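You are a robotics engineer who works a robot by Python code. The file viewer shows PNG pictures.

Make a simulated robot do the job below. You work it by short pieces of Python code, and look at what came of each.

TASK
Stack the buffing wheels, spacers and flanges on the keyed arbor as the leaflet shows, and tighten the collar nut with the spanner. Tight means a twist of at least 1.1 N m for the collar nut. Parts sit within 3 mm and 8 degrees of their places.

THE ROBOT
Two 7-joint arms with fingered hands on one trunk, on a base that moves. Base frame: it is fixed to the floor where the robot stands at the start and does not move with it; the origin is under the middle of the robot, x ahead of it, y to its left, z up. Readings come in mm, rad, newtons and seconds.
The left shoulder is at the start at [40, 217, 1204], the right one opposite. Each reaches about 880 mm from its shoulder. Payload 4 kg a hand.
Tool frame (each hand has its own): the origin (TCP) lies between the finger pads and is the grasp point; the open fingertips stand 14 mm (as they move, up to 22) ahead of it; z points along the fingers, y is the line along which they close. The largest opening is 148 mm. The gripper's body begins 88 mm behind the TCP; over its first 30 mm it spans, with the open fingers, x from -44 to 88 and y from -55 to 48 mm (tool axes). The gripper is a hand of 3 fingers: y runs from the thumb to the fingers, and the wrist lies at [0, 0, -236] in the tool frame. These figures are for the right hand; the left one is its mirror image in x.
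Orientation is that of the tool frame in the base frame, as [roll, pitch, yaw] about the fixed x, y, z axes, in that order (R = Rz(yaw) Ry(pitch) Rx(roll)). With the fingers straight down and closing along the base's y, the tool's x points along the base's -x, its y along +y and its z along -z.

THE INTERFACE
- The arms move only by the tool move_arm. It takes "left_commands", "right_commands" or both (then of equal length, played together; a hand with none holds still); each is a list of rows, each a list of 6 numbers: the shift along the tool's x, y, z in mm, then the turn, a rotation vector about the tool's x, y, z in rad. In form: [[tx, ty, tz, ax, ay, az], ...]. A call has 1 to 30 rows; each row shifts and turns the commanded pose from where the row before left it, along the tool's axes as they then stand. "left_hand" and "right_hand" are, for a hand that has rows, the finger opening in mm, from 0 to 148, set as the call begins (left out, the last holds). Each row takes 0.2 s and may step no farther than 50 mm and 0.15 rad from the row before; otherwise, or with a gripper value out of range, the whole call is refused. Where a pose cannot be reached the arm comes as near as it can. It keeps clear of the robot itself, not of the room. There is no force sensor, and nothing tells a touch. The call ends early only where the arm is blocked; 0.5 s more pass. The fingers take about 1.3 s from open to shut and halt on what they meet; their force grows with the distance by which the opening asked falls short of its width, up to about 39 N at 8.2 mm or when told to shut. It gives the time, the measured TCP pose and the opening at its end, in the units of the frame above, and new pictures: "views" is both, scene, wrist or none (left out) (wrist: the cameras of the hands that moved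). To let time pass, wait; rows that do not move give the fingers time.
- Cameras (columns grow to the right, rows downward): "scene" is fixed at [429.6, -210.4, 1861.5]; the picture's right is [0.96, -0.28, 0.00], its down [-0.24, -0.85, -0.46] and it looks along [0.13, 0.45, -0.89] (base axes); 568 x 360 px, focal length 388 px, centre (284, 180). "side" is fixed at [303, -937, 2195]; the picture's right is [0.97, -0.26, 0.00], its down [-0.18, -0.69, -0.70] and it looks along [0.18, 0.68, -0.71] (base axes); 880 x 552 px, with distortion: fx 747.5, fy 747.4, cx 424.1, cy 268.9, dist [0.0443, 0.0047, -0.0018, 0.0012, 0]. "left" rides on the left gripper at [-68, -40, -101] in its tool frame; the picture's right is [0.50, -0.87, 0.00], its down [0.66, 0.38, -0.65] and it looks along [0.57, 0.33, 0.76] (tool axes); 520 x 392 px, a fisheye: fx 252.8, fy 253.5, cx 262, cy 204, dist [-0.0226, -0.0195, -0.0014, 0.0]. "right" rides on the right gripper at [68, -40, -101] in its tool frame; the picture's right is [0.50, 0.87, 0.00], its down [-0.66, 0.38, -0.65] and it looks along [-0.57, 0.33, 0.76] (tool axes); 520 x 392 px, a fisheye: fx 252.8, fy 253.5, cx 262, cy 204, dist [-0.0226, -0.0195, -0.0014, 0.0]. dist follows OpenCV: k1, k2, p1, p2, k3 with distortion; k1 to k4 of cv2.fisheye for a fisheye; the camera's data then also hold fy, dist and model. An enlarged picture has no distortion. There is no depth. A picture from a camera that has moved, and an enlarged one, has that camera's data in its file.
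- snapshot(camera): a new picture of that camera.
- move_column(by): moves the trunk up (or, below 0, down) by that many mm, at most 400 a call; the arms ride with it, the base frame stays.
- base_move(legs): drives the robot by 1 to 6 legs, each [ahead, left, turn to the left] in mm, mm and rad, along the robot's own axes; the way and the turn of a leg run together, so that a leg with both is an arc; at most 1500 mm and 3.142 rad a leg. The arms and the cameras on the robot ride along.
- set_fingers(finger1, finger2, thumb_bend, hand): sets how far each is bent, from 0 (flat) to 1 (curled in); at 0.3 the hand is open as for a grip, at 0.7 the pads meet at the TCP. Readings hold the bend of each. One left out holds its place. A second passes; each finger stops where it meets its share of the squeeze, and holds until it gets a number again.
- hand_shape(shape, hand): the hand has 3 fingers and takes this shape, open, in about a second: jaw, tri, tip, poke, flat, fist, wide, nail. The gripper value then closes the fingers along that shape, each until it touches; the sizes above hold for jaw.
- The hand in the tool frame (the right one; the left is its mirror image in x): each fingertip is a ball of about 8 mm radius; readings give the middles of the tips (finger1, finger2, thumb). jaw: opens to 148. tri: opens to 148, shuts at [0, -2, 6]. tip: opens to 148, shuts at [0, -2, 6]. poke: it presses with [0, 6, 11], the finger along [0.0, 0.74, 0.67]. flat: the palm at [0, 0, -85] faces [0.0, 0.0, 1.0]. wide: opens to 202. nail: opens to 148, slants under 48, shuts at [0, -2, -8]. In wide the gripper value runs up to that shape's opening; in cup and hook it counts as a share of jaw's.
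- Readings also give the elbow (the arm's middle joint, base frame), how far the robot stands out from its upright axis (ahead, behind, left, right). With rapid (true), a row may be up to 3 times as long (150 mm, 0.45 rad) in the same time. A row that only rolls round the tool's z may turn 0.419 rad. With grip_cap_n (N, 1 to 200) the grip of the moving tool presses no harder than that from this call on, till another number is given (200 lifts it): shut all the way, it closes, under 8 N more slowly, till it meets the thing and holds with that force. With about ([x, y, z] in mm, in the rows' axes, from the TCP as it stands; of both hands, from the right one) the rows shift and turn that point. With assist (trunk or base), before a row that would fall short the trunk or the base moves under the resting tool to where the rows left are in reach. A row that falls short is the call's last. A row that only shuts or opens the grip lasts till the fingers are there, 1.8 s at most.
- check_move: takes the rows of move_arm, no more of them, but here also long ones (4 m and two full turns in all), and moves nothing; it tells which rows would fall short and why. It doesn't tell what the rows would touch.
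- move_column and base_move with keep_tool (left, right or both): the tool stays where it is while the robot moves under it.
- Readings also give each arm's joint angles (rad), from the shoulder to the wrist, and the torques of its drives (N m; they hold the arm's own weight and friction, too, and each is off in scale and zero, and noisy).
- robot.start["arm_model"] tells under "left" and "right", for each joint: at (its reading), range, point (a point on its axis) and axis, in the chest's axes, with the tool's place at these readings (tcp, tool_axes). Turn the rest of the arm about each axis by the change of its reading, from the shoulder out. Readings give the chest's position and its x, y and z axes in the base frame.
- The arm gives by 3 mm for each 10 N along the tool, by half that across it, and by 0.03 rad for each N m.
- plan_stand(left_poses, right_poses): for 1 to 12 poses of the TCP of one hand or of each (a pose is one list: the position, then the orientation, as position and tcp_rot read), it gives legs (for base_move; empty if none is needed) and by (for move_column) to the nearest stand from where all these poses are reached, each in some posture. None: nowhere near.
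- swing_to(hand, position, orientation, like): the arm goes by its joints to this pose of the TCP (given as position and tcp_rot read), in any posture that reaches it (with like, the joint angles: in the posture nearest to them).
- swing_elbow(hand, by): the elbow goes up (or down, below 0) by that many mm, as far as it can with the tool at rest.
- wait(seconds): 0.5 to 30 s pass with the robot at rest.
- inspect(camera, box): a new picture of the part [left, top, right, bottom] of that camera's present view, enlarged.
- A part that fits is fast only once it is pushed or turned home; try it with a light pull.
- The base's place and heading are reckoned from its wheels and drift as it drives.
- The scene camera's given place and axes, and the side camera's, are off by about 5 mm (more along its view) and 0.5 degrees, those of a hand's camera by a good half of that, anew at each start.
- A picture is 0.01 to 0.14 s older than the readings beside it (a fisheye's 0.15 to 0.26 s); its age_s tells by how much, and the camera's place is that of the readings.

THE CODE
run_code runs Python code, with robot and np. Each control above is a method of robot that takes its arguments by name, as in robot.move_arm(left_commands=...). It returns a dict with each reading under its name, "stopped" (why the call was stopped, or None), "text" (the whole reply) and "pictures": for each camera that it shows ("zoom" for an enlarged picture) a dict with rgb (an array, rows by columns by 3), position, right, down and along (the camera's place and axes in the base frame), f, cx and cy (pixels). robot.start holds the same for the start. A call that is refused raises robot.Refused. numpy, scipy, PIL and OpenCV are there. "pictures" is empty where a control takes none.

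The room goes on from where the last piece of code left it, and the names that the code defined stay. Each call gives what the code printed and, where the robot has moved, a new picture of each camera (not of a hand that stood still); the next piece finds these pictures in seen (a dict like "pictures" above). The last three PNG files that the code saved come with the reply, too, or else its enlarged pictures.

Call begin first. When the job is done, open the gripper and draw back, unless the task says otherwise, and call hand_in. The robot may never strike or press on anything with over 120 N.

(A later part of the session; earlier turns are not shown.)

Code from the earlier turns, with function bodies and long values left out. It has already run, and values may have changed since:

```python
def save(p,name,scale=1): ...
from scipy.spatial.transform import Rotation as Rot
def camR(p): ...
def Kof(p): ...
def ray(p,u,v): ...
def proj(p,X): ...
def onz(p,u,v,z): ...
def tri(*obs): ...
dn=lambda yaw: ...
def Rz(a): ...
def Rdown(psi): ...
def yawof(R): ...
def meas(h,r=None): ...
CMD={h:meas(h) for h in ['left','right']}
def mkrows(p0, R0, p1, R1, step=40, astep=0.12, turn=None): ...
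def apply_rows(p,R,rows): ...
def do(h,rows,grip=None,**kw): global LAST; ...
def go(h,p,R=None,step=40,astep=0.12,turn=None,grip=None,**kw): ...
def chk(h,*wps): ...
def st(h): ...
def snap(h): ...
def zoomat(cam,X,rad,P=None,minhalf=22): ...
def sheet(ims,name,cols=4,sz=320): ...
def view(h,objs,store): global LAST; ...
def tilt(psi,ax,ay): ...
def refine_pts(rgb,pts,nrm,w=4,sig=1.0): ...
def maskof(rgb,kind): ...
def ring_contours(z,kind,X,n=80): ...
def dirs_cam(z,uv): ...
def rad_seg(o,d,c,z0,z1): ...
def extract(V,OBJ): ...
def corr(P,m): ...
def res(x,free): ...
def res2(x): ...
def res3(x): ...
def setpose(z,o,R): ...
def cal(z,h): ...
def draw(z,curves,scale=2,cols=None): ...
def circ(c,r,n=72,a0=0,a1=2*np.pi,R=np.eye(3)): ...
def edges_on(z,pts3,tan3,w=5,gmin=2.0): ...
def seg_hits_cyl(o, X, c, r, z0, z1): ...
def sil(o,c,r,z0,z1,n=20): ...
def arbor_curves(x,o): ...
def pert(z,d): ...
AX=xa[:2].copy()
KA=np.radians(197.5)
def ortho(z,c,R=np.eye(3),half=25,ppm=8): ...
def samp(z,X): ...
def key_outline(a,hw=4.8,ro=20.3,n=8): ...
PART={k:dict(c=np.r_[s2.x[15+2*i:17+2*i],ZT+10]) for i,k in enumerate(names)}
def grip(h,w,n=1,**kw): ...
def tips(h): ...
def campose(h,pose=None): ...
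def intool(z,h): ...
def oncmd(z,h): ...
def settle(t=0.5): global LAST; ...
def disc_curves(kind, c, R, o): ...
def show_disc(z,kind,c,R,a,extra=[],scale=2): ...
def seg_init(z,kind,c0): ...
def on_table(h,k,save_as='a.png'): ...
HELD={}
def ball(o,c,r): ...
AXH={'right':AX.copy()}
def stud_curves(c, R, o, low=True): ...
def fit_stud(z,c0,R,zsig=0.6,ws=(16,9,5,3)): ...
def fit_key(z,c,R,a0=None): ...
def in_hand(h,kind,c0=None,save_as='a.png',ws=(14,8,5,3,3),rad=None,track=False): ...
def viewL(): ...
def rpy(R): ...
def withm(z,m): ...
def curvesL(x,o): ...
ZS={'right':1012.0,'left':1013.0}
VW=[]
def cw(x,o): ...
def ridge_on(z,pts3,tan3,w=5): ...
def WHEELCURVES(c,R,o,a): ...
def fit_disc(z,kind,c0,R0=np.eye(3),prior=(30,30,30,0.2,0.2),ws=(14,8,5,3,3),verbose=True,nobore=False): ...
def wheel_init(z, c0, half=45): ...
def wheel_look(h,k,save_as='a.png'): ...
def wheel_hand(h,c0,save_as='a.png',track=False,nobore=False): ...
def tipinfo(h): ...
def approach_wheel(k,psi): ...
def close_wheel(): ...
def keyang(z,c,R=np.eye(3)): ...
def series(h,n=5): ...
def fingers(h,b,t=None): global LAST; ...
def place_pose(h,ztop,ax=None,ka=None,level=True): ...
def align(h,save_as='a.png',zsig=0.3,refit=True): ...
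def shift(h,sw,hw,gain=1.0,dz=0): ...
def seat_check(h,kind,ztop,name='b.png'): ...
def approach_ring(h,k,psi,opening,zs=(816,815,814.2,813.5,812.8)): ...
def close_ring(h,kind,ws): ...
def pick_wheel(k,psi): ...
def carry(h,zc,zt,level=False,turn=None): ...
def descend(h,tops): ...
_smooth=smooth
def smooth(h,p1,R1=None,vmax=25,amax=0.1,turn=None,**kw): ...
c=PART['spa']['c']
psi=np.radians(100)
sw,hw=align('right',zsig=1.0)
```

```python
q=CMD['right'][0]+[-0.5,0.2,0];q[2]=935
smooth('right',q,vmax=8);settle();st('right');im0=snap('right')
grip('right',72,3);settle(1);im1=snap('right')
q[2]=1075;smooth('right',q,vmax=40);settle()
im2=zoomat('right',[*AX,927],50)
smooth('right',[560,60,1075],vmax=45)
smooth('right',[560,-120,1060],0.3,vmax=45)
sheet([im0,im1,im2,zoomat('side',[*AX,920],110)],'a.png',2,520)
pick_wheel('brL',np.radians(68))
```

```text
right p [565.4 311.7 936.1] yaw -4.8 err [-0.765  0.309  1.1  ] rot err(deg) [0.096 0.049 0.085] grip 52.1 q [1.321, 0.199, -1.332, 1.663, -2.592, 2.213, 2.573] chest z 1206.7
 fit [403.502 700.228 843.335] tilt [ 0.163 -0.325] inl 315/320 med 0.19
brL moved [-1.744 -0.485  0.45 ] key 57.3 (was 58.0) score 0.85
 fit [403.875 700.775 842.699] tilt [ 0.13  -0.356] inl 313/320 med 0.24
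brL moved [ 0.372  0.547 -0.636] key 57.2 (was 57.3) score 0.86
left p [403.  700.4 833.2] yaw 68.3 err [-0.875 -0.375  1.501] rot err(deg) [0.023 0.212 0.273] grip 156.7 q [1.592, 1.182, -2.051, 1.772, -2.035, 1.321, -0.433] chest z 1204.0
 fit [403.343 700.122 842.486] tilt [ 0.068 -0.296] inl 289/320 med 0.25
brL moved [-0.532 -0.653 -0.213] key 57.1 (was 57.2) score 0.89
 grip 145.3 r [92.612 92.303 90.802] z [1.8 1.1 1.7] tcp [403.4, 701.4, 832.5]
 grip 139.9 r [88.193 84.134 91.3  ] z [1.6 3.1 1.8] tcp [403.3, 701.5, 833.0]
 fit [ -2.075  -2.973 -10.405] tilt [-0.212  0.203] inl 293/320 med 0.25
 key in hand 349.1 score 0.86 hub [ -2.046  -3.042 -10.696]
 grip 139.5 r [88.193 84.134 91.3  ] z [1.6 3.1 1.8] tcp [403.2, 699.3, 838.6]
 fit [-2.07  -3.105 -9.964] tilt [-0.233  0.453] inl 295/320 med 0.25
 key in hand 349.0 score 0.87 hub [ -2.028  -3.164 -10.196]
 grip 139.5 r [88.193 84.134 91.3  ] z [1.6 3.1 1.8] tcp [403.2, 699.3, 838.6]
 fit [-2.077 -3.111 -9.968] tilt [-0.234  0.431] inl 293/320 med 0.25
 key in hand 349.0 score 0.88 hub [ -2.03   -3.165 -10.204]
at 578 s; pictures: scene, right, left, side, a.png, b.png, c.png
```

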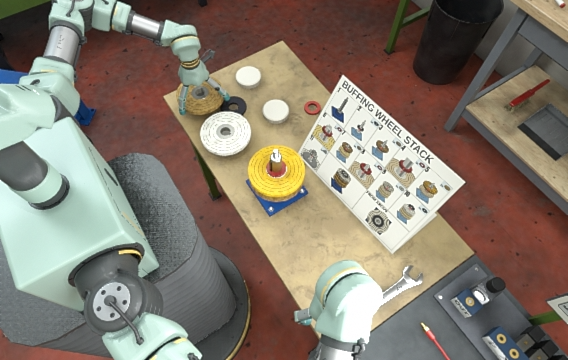

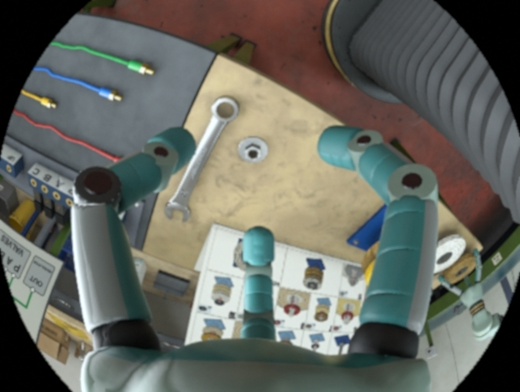

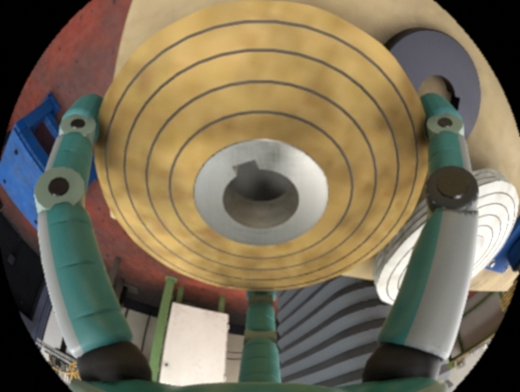

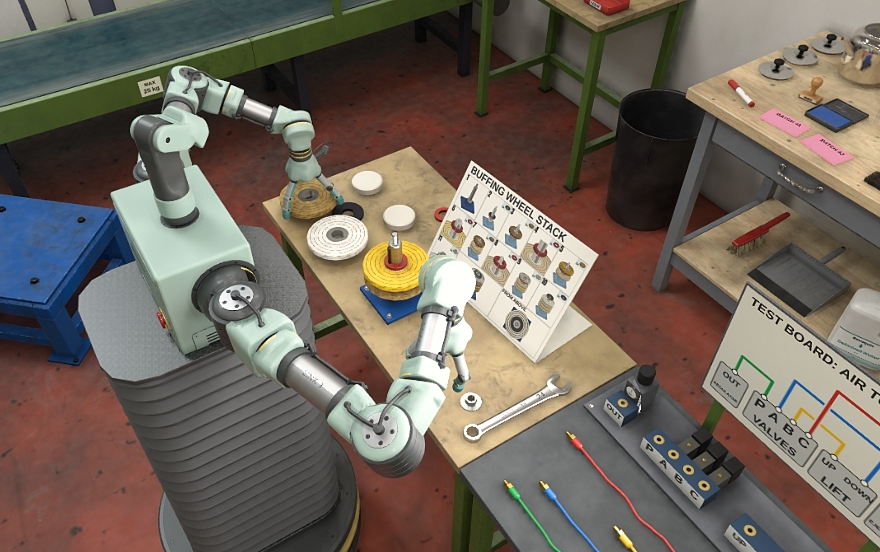

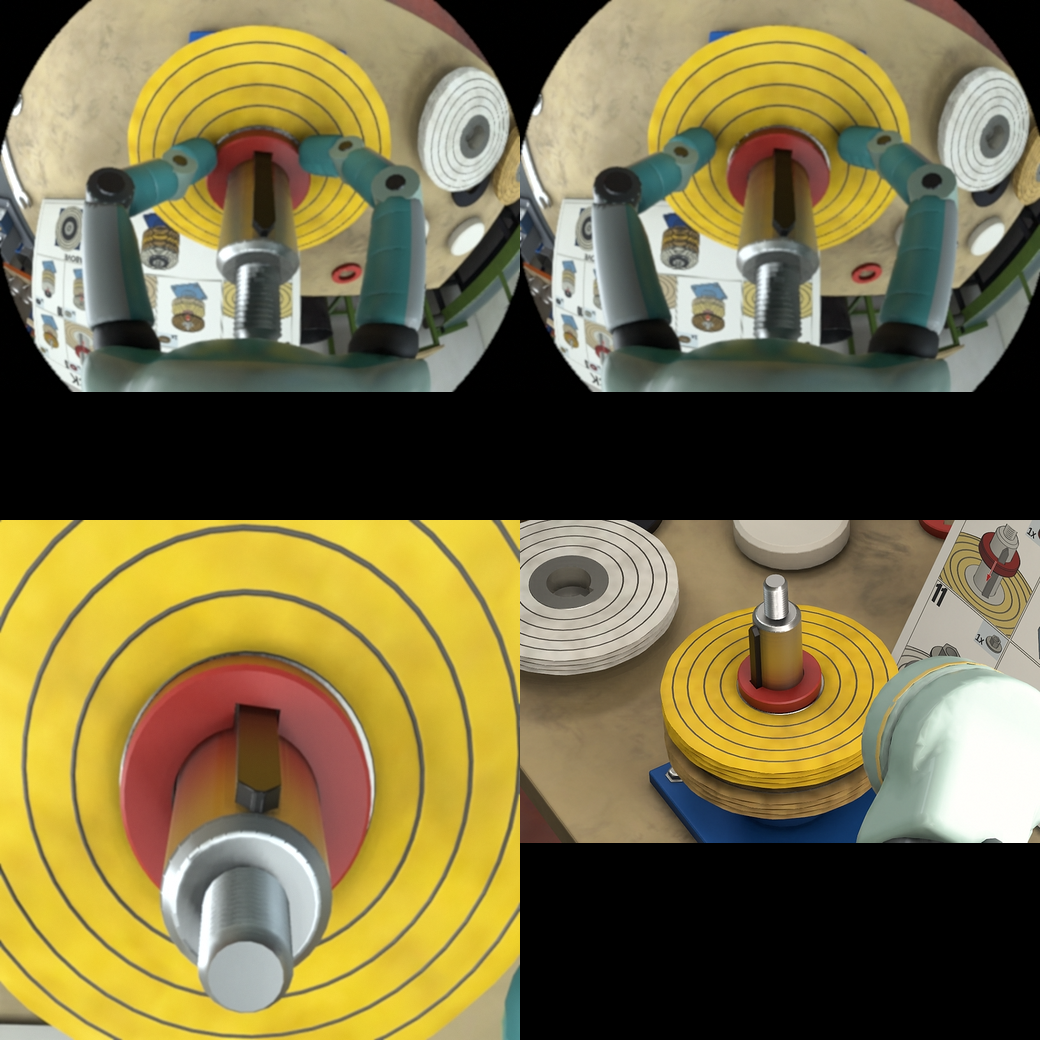

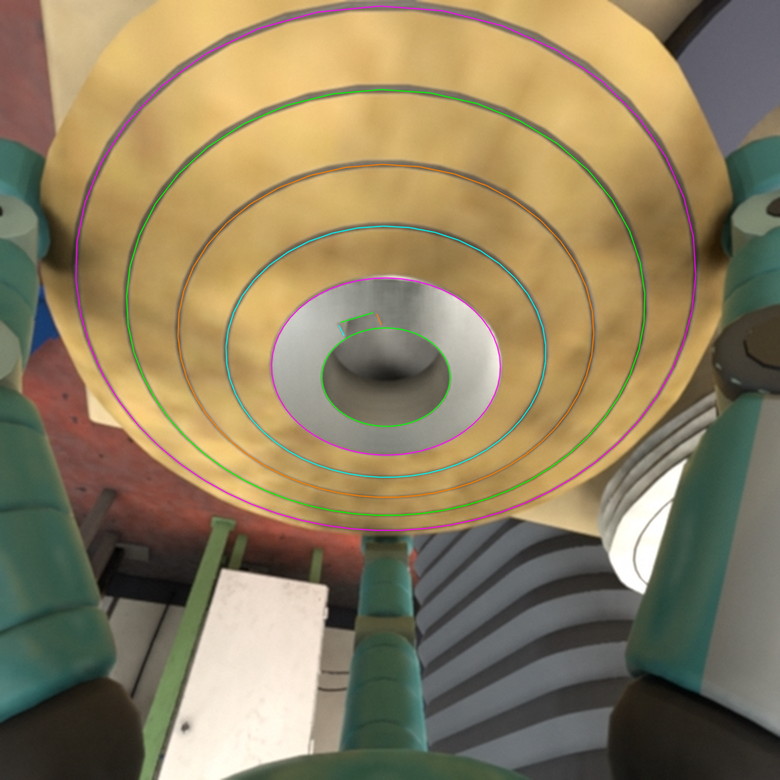

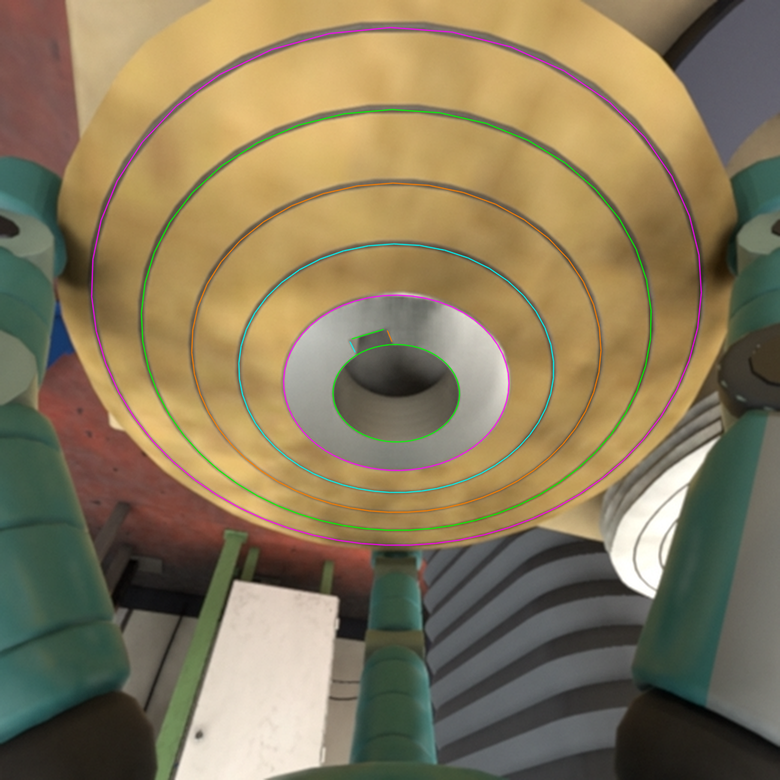

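```python
fingers('left',0.35);settle(1);tipinfo('left');wheel_hand('left',HELD['left']['c'],None)
c0=HELD['left']['c'].copy()
do('left',[[8,0,0,0,0,0],[-8,0,0,0,0,0],[0,8,0,0,0,0],[0,-8,0,0,0,0],[0,0,-8,0,0,0],[0,0,8,0,0,0]]);settle(1);wheel_hand('left',HELD['left']['c'],None)
assert np.linalg.norm(HELD['left']['c']-c0)<0.8
AXH['left']=np.array([565.9,311.7]);ZS['left']=1012.0
sw,hw=carry('left',1055,1008)
shift('left',sw,hw,0.8,dz=-1.5);sw,hw=align('left',zsig=1)
```

```text
grip 137.7 r [87.928 81.98  88.501] z [1.1 2.3 1.5] tcp [403.2, 699.3, 838.6]
 fit [ -2.133  -2.232 -10.967] tilt [0.547 0.232] inl 295/320 med 0.24
 key in hand 349.0 score 0.86 hub [ -2.105  -2.311 -11.298]
 fit [ -2.118  -2.224 -10.964] tilt [0.547 0.241] inl 294/320 med 0.24
 key in hand 349.0 score 0.87 hub [ -2.102  -2.317 -11.279]
every row is in reach -151.48859001261837
 fit [ -2.187  -2.482 -10.593] tilt [0.518 0.295] inl 299/320 med 0.25
 key in hand 349.1 score 1.00 hub [ -2.184  -2.523 -10.897]
left p [567.8 310.9 998.6] yaw -151.9 err [-1.11   0.288  1.226] rot err(deg) [ 0.183  0.089 -0.282] grip 137.6 q [1.628, 0.248, -1.543, 1.672, -2.161, 1.977, 2.55] chest z 1203.5
 fit [ -2.206  -2.484 -10.58 ] tilt [0.525 0.287] inl 306/320 med 0.25
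 key in hand 349.2 score 1.00 hub [ -2.171  -2.527 -10.861]
 stud [ 566.751  312.009 1011.793] inl 59/64 bore top [ 565.952  311.73  1008.14 ] offset [0.799 0.279] key 197.6 tilt [0.004 0.009]
 fit [ -2.205  -2.486 -10.58 ] tilt [0.527 0.28 ] inl 305/320 med 0.25
 key in hand 349.2 score 1.00 hub [ -2.177  -2.53  -10.873]
 stud [ 567.224  312.565 1011.724] inl 60/64 bore top [ 566.586  311.96  1006.666] offset [0.638 0.605] key 197.5 tilt [0.009 0.015]
at 594 s; pictures: scene, left, side, a.png
```

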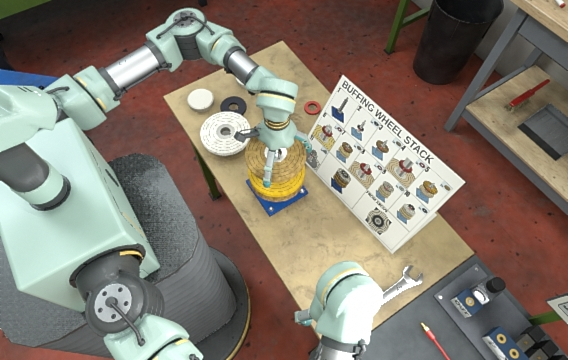

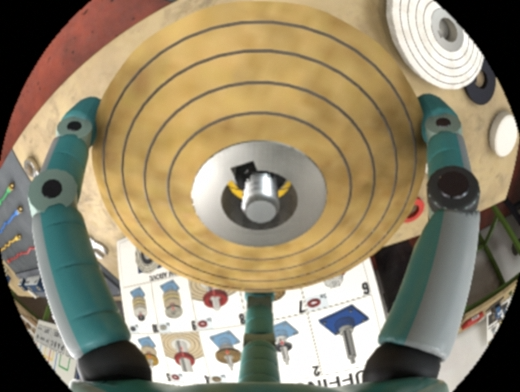

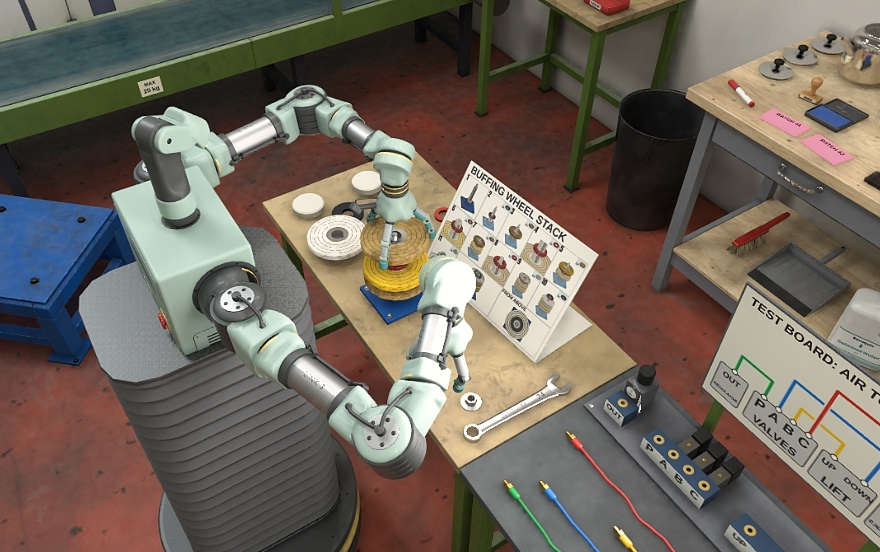

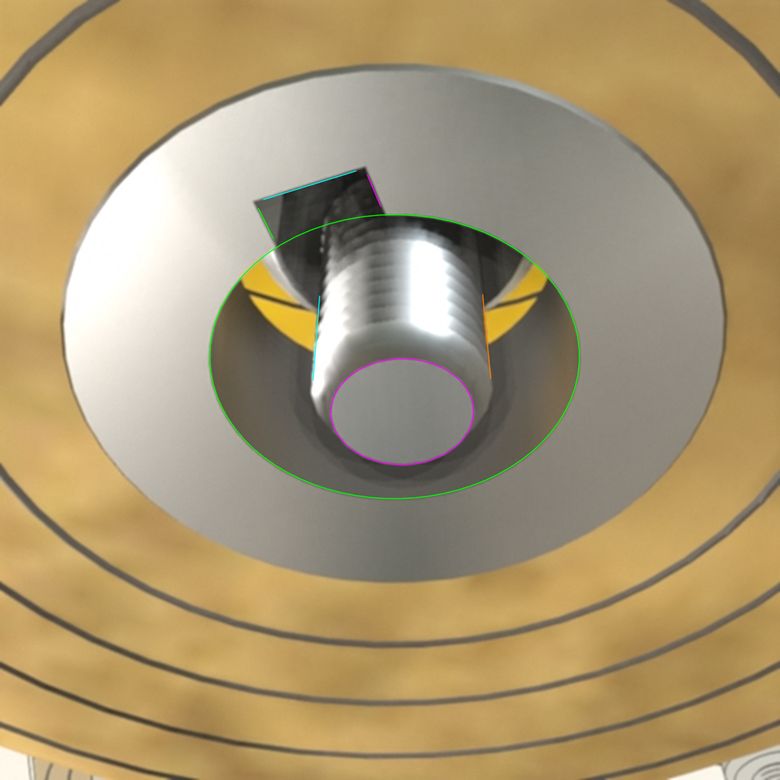

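```python
shift('left',sw,hw,0.7);sw,hw=align('left',zsig=1)
assert np.linalg.norm((sw-hw)[:2])<1.0
shift('left',sw,hw,0.4)
ok=descend('left',(999,990,976))
if ok:
    p,R=CMD['left'];cur=(p+R@HELD['left']['c'])[2];q=p+[0,0,949-cur];print(q)
    smooth('left',q,vmax=6);settle();st('left')
    fingers('left',0.15);settle(1)
    q[2]=1080;smooth('left',q,vmax=40);settle()
    seat_check('left','wheel',947.5,'c.png')
```

```text
fit [ -2.209  -2.484 -10.578] tilt [0.532 0.28 ] inl 303/320 med 0.25
 key in hand 349.2 score 1.00 hub [ -2.17   -2.529 -10.866]
 stud [ 566.781  312.412 1011.708] inl 60/64 bore top [ 567.035  312.386 1006.669] offset [-0.255  0.025] key 197.5 tilt [0.006 0.019]
left p [570.1 311.8 989.8] yaw -151.9 err [0.206 0.531 1.411] rot err(deg) [ 0.206  0.166 -0.282] grip 137.6 q [1.611, 0.248, -1.55, 1.669, -2.171, 1.965, 2.553] chest z 1203.5
 fit [ -2.239  -2.472 -10.544] tilt [0.577 0.294] inl 297/320 med 0.25
 key in hand 349.2 score 1.00 hub [ -2.188  -2.491 -10.795]
 stud [ 566.851  311.662 1011.923] inl 59/64 bore top [566.94  312.333 999.071] offset [-0.089 -0.671] key 197.5 tilt [-0.027  0.052]
left p [570.  312.  979.8] yaw -151.9 err [0.106 0.731 0.377] rot err(deg) [ 0.206  0.166 -0.282] grip 137.6 q [1.593, 0.248, -1.555, 1.67, -2.182, 1.951, 2.56] chest z 1203.5
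 fit [ -2.23   -2.49  -10.496] tilt [0.569 0.326] inl 283/320 med 0.25
 key in hand 349.3 score 1.00 hub [ -2.159  -2.507 -10.729]
 stud [ 566.799  311.938 1012.038] inl 53/64 bore top [566.942 312.394 990.065] offset [-0.143 -0.455] key 197.7 tilt [-0.051  0.03 ]
left p [568.9 312.4 966.2] yaw -151.9 err [-0.994  1.131  0.73 ] rot err(deg) [ 0.206  0.166 -0.282] grip 137.6 q [1.569, 0.25, -1.566, 1.672, -2.197, 1.932, 2.569] chest z 1203.5
 fit [ -2.287  -2.44  -10.482] tilt [0.616 0.278] inl 271/320 med 0.26
 key in hand 349.2 score 1.00 hub [ -2.216  -2.445 -10.668]
 stud [ 566.594  311.755 1011.972] inl 51/64 bore top [566.932 312.307 976.037] offset [-0.338 -0.552] key 197.5 tilt [-0.032  0.093]
[569.894 311.269 938.485]
left p [569.2 312.  939.3] yaw -151.7 err [-0.694  0.731  0.815] rot err(deg) [ 0.283  0.144 -0.053] grip 137.6 q [1.518, 0.25, -1.583, 1.67, -2.231, 1.897, 2.587] chest z 1203.5
 fit [567.281 311.654 947.239] tilt [-0.14   0.283] inl 250/320 med 0.24
at 609 s; pictures: scene, left, side, a.png, c.png
```

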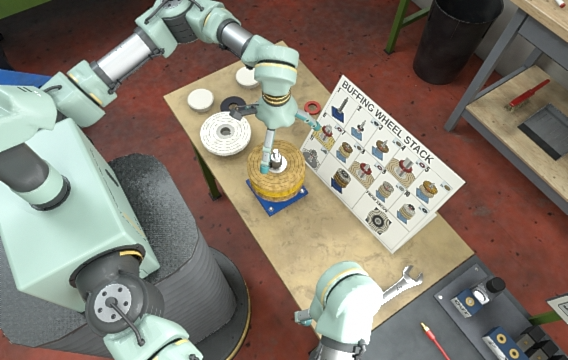

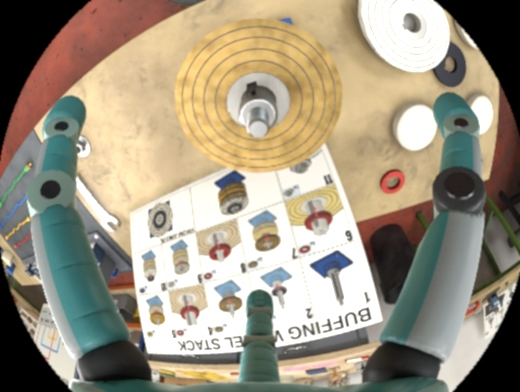

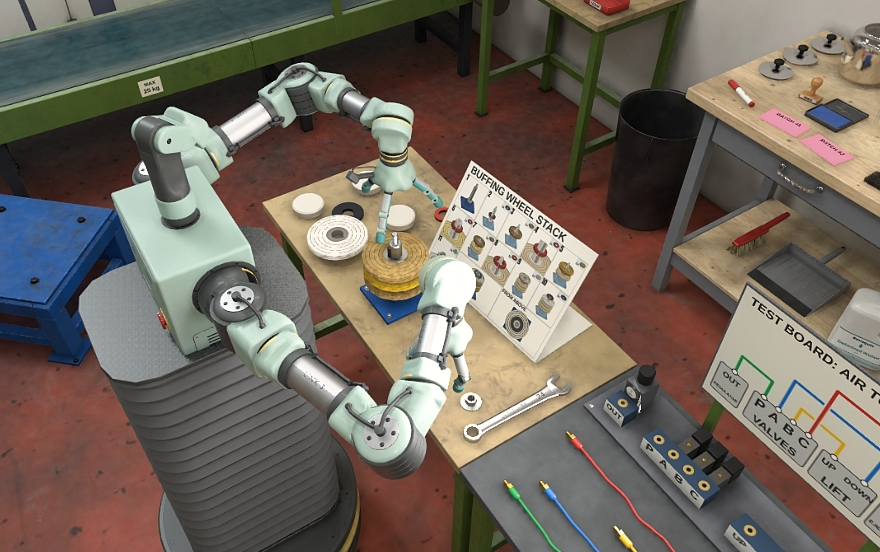

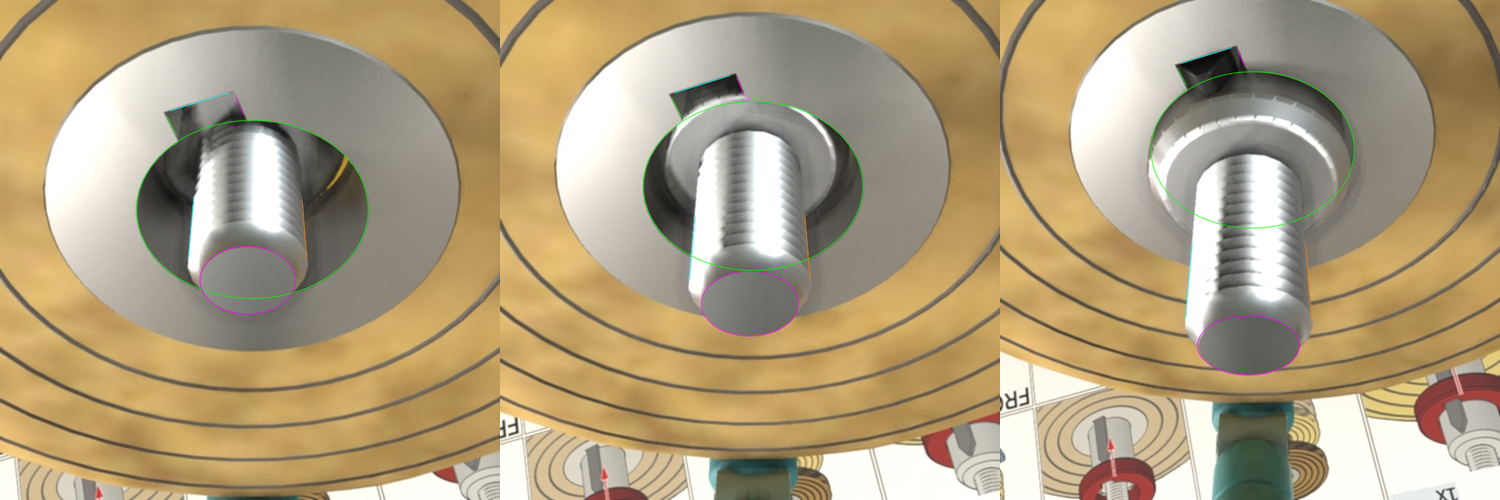

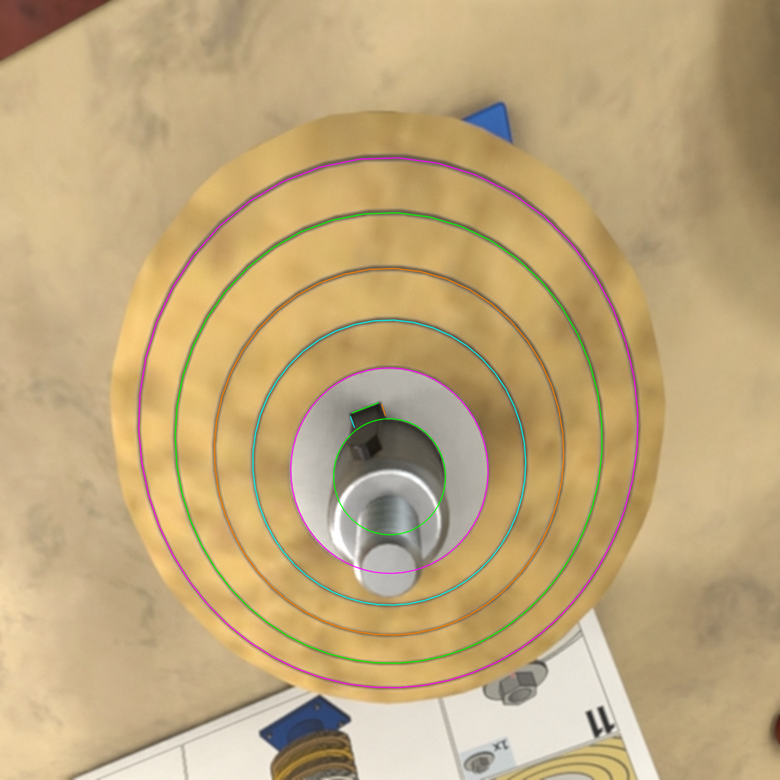

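```python
smooth('left',[600,580,1080],np.radians(140),vmax=45,amax=0.14)
LAST=robot.hand_shape(shape='tri',hand='left');grip('left',68,2,grip_cap_n=200)
smooth('left',[660,580,950],vmax=35);settle()
PART['spc']=dict(c=np.array([762,578,808.]));c,a=on_table('left','spc')
print(chk('left',([c[0],c[1],900],np.radians(140)),([c[0],c[1],812],np.radians(140))))
print(robot.plan_stand(left_poses=[[c[0],c[1],812]+rpy(Rdown(2.4)),[c[0],c[1],900]+rpy(Rdown(2.4))])['text'])
z1=robot.inspect(camera='scene',box=[70,130,270,360])['pictures']['zoom'];z2=robot.inspect(camera='side',box=[60,200,380,552])['pictures']['zoom']
save(z1,'b.png',2);save(z2,'c.png')
```

```text
fit [755.042 617.083 808.928] tilt [-0.033 -0.155] inl 16/140 med 0.85
spc moved [-6.958 39.083  0.928] key 301.9 (was 0.0) score 0.65
left hand would fall short: row 1, 2 (row 1: the arm is stretched; short by 60.0 mm and 0.0 rad; no clear posture reaches the last pose from here; it does with the base 100.0 mm ahead and 0.0 to the left and the trunk moved by -150.0; with assist the robot looks for a place from which the rows are in reach)
left fingertips at the last pose, as now bent (base frame): [[713.0, 624.0, 807.0], [768.0, 578.0, 807.0], [781.0, 650.0, 807.0]]
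legs: [[75.0, 0.0, 0.0], [0.0, 0.0, -1.047]]
by: 0.0
at 618 s; pictures: scene, left, side, a.png, b.png, c.png
```

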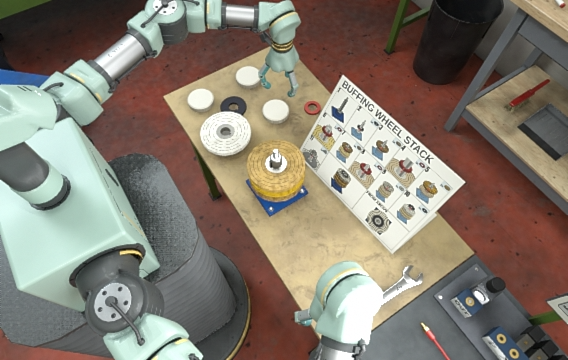

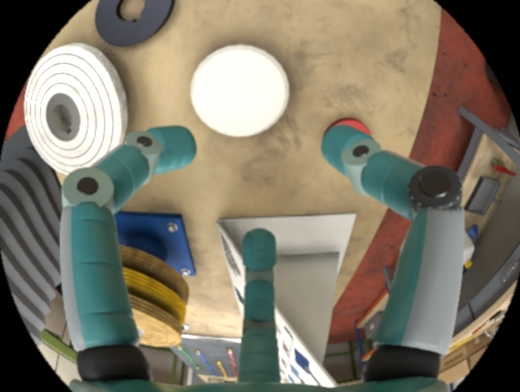

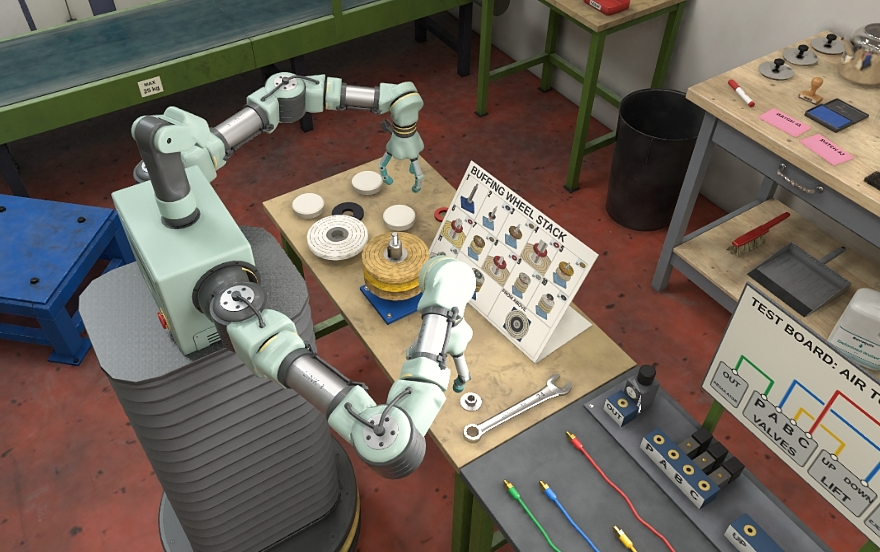

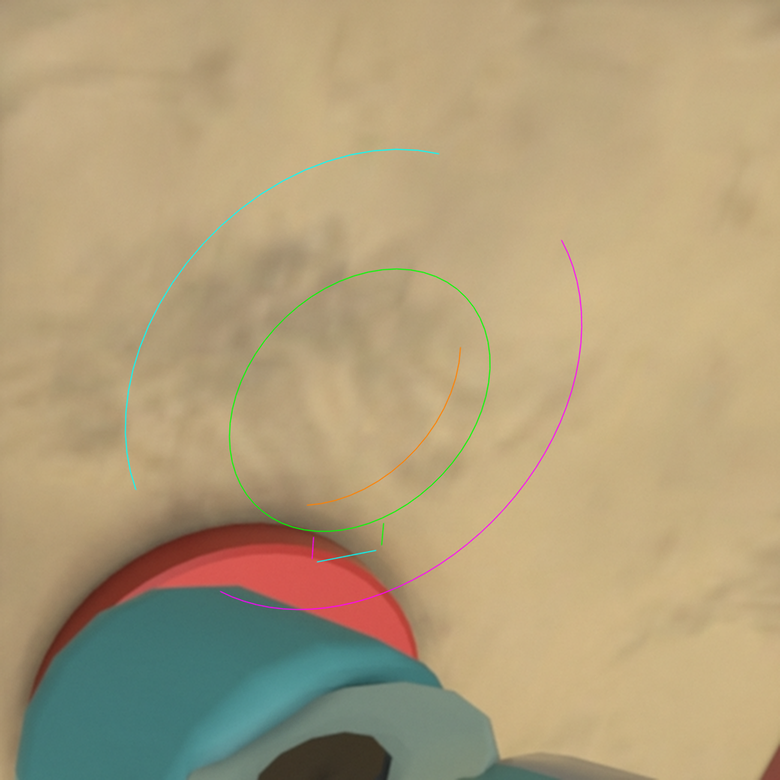

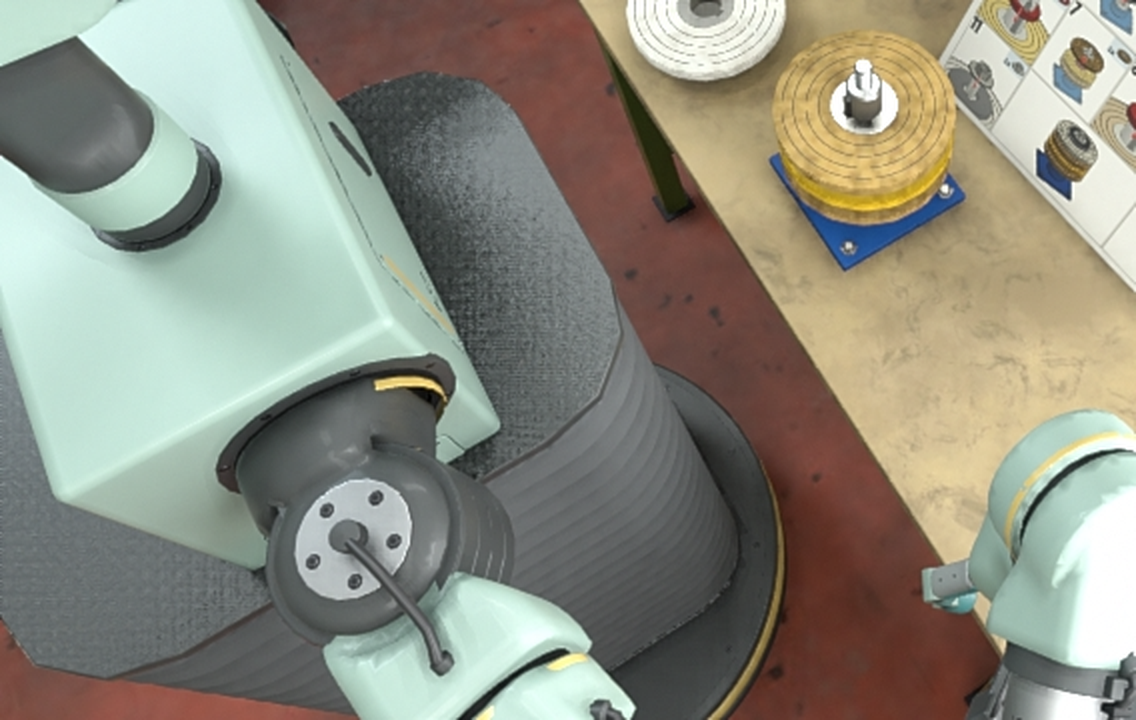

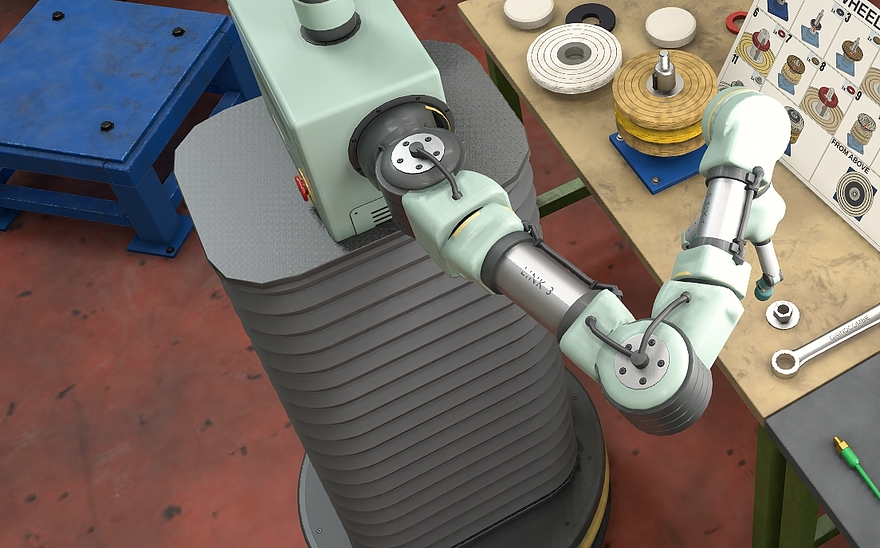

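```python
z=cal(VW[1]['z']['all'],'left');c=onz(z,965-520,305,808.4);print(c)
c,R=fit_disc(z,'red',c,prior=(10,10,1,.01,.01),ws=(8,5,3));a,sc=fit_key(z,c,R);PART['spc']=dict(c=c,ka=a);print(c,np.degrees(a),sc)
nn=np.array([np.cos(0.29),np.sin(0.29)]);tt=np.array([-nn[1],nn[0]])
for A_,B_ in [((505,100),(478,55)),((621,312),(530,150)),((600,398),(517,186))]:
    X,e=tri((z1,A_[0]/2,A_[1]/2),(z2,*B_));print(X,e,'n %.0f t %.0f'%(X[:2]@nn,X[:2]@tt))
print('table edge n',[onz(z1,u/2,v/2,800)[:2]@nn for u,v in [(582,5),(935,555)]],'robot n',np.array([119,171])@nn)
print('spc n,t',c[:2]@nn,c[:2]@tt)
print(chk('left',([c[0],c[1],900],np.radians(140)),([c[0],c[1],812],np.radians(140))))
print(robot.plan_stand(left_poses=[[c[0],c[1],812]+rpy(Rdown(2.4)),[c[0],c[1],900]+rpy(Rdown(2.4))])['text'])
```

```text
[760.605 574.774 808.4  ]
 fit [764.864 572.451 808.262] tilt [-0.017  0.113] inl 103/140 med 0.18
[764.864 572.451 808.262] 243.72395739893386 0.8828195858872998
[ 291.245  293.476 1095.427] [7.8, 7.8] n 363 t 198
[ 336.889  124.271 1063.937] [4.6, 4.6] n 358 t 23
[ 311.781   68.656 1061.717] [4.2, 4.2] n 318 t -23
table edge n [np.float64(476.5614266577317), np.float64(480.17283158188707)] robot n 162.92885167893783
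spc n,t 896.620020118438 329.83314596363425
left hand would fall short: row 1, 2 (row 1: the arm is stretched; short by 59.0 mm and 0.0 rad; no clear posture reaches the last pose from here; it does with the base 100.0 mm ahead and 0.0 to the left and the trunk moved by -150.0; with assist the robot looks for a place from which the rows are in reach)
left fingertips at the last pose, as now bent (base frame): [[723.0, 580.0, 807.0], [778.0, 534.0, 807.0], [791.0, 605.0, 807.0]]
legs: [[75.0, 0.0, 0.0], [0.0, 0.0, -1.047]]
by: 0.0
at 618 s; pictures: scene, side
```

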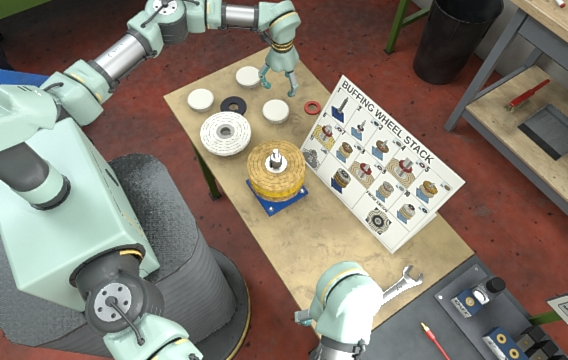

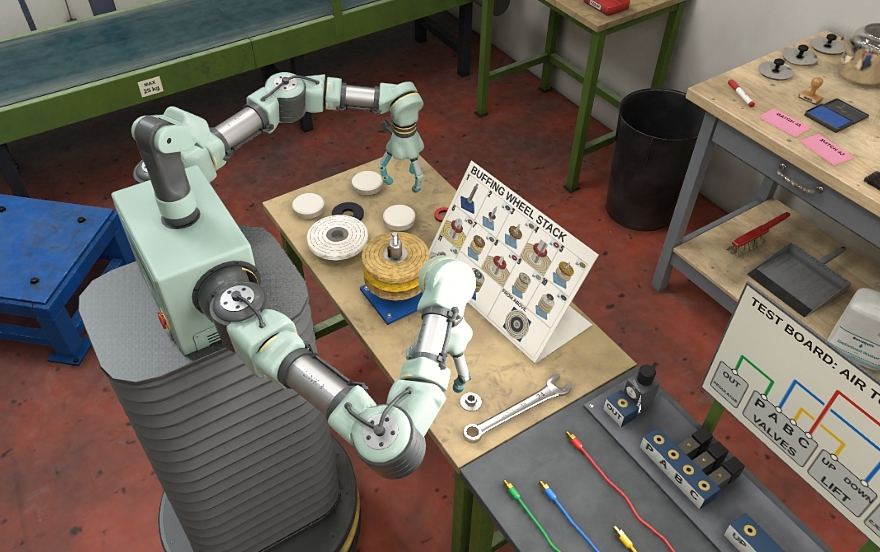

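```python
smooth('left',[600,580,1050],vmax=45);smooth('left',[450,650,1150],vmax=45)
smooth('right',[520,-120,1150],vmax=45)
def resync(hs=('left','right')):
    for h in hs:
        ps=[]
        for d in ([0,0,-3],[0,0,3],[0,0,-3],[0,0,3]):
            do(h,[d+[0,0,0]]);settle();p,R=meas(h);pc,Rc=CMD[h];ps.append(np.r_[p-pc,Rot.from_matrix(R@Rc.T).as_rotvec()])
        e=np.mean(ps,0);CMD[h]=(CMD[h][0]+e[:3],Rot.from_rotvec(e[3:]).as_matrix()@CMD[h][1]);print(h,'resync',e[:3],np.degrees(e[3:]),np.std(ps,0)[:3])
LAST=robot.base_move(legs=[[0,0,-0.52]]);print(LAST['stopped'],LAST['robot x, y, heading'],LAST['chest position'],LAST['chest axes'])
settle(1)
for h in ('left','right'): CMD[h]=meas(h)
resync()
c=PART['spc']['c'];print(chk('left',([c[0]-60,c[1],1050],np.radians(130)),([c[0],c[1],900],np.radians(130)),([c[0],c[1],812],np.radians(130))))
```

```text
None [117.7, 168.6, -0.231] [119.5, 168.0, 1203.0] [[0.9738, -0.2276, -0.0033], [0.2276, 0.9738, -0.0002], [0.0033, -0.0005, 1.0]]
left resync [-0.825 -0.628 -1.45 ] [0. 0. 0.] [0.829 0.714 0.522]
right resync [0.096 0.177 0.075] [0. 0. 0.] [0.327 0.636 0.691]
every row is in reach
left fingertips at the last pose, as now bent (base frame): [[727.0, 587.0, 806.0], [773.0, 532.0, 806.0], [798.0, 600.0, 806.0]]
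at 635 s; pictures: scene, right, left, side
```

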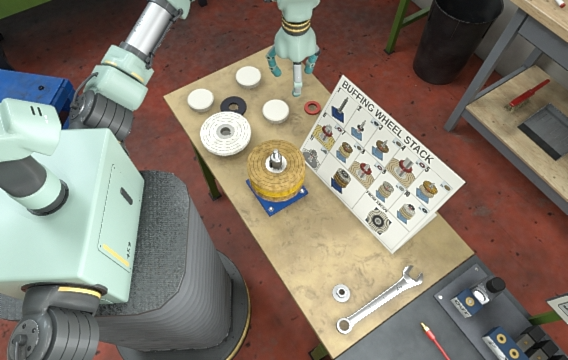

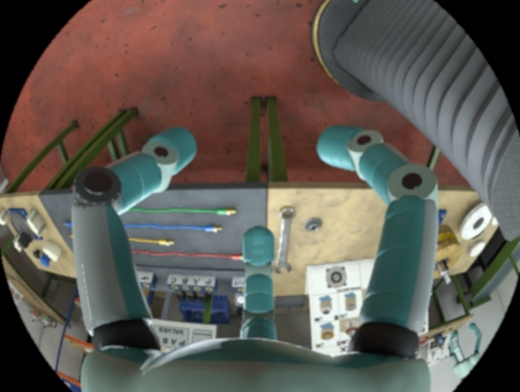

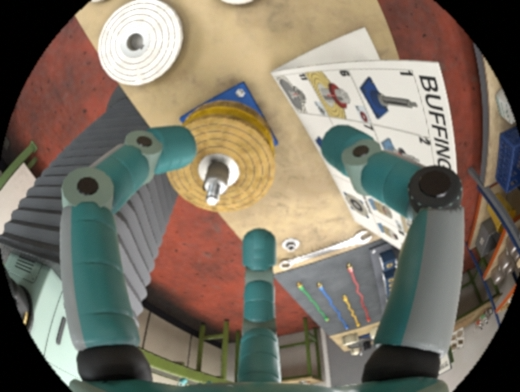

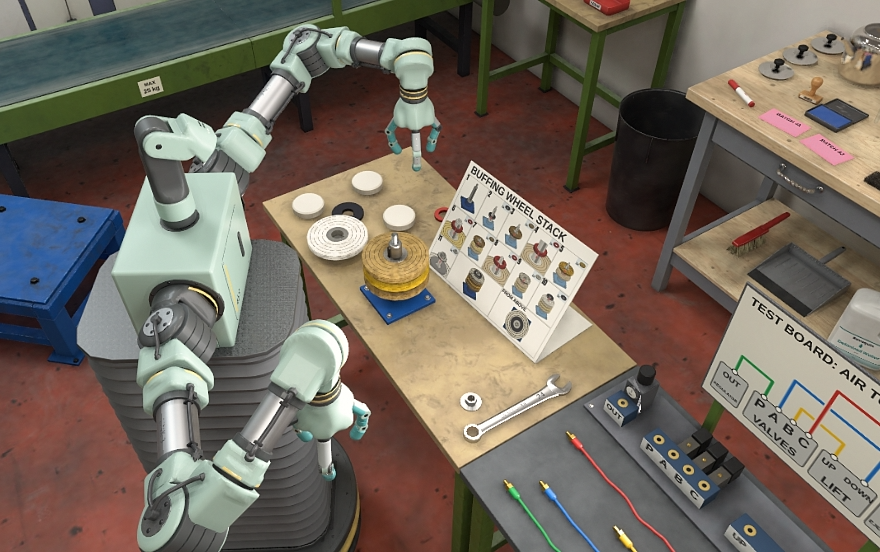

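```python
smooth('left',[570,320,1100],np.radians(84),vmax=40);grip('left',140,2);settle()
z=oncmd(zoomat('left',[566.8,312,947],95),'left');c=wheel_init(z,[566.8,312,947.2],20)
c,R_=fit_disc(z,'wheel',c,prior=(5,5,3,.02,.02),ws=(8,5,3),nobore=True);save(show_disc(z,'wheel',c,R_,KA),'c.png',0.75)
AXH['left']=c[:2].copy()
smooth('left',[620,560,1130],np.radians(130),vmax=45,grip=68)
c=PART['spc']['c'];smooth('left',[c[0]-15,c[1]+25,1050],vmax=40);smooth('left',[c[0],c[1]+5,900],vmax=30);settle()
save(zoomat('side',[c[0],c[1]-40,950],260),'b.png')
c,a=on_table('left','spc');st('left')
```

```text
fit [566.288 310.854 948.631] tilt [0.014 0.13 ] inl 250/320 med 0.18
 fit [765.155 572.054 809.552] tilt [ 0.105 -0.036] inl 128/140 med 0.12
spc moved [ 0.291 -0.397  1.29 ] key 243.7 (was 243.7) score 0.91
left p [764.7 577.7 899.7] yaw 129.9 err [-0.164  0.249 -0.3  ] rot err(deg) [-0.066 -0.011 -0.077] grip 68.1 q [1.553, 0.99, -1.831, 0.972, -1.894, 1.592, 0.419] chest z 1208.4
at 647 s; pictures: scene, left, side, c.png, b.png, a.png
```

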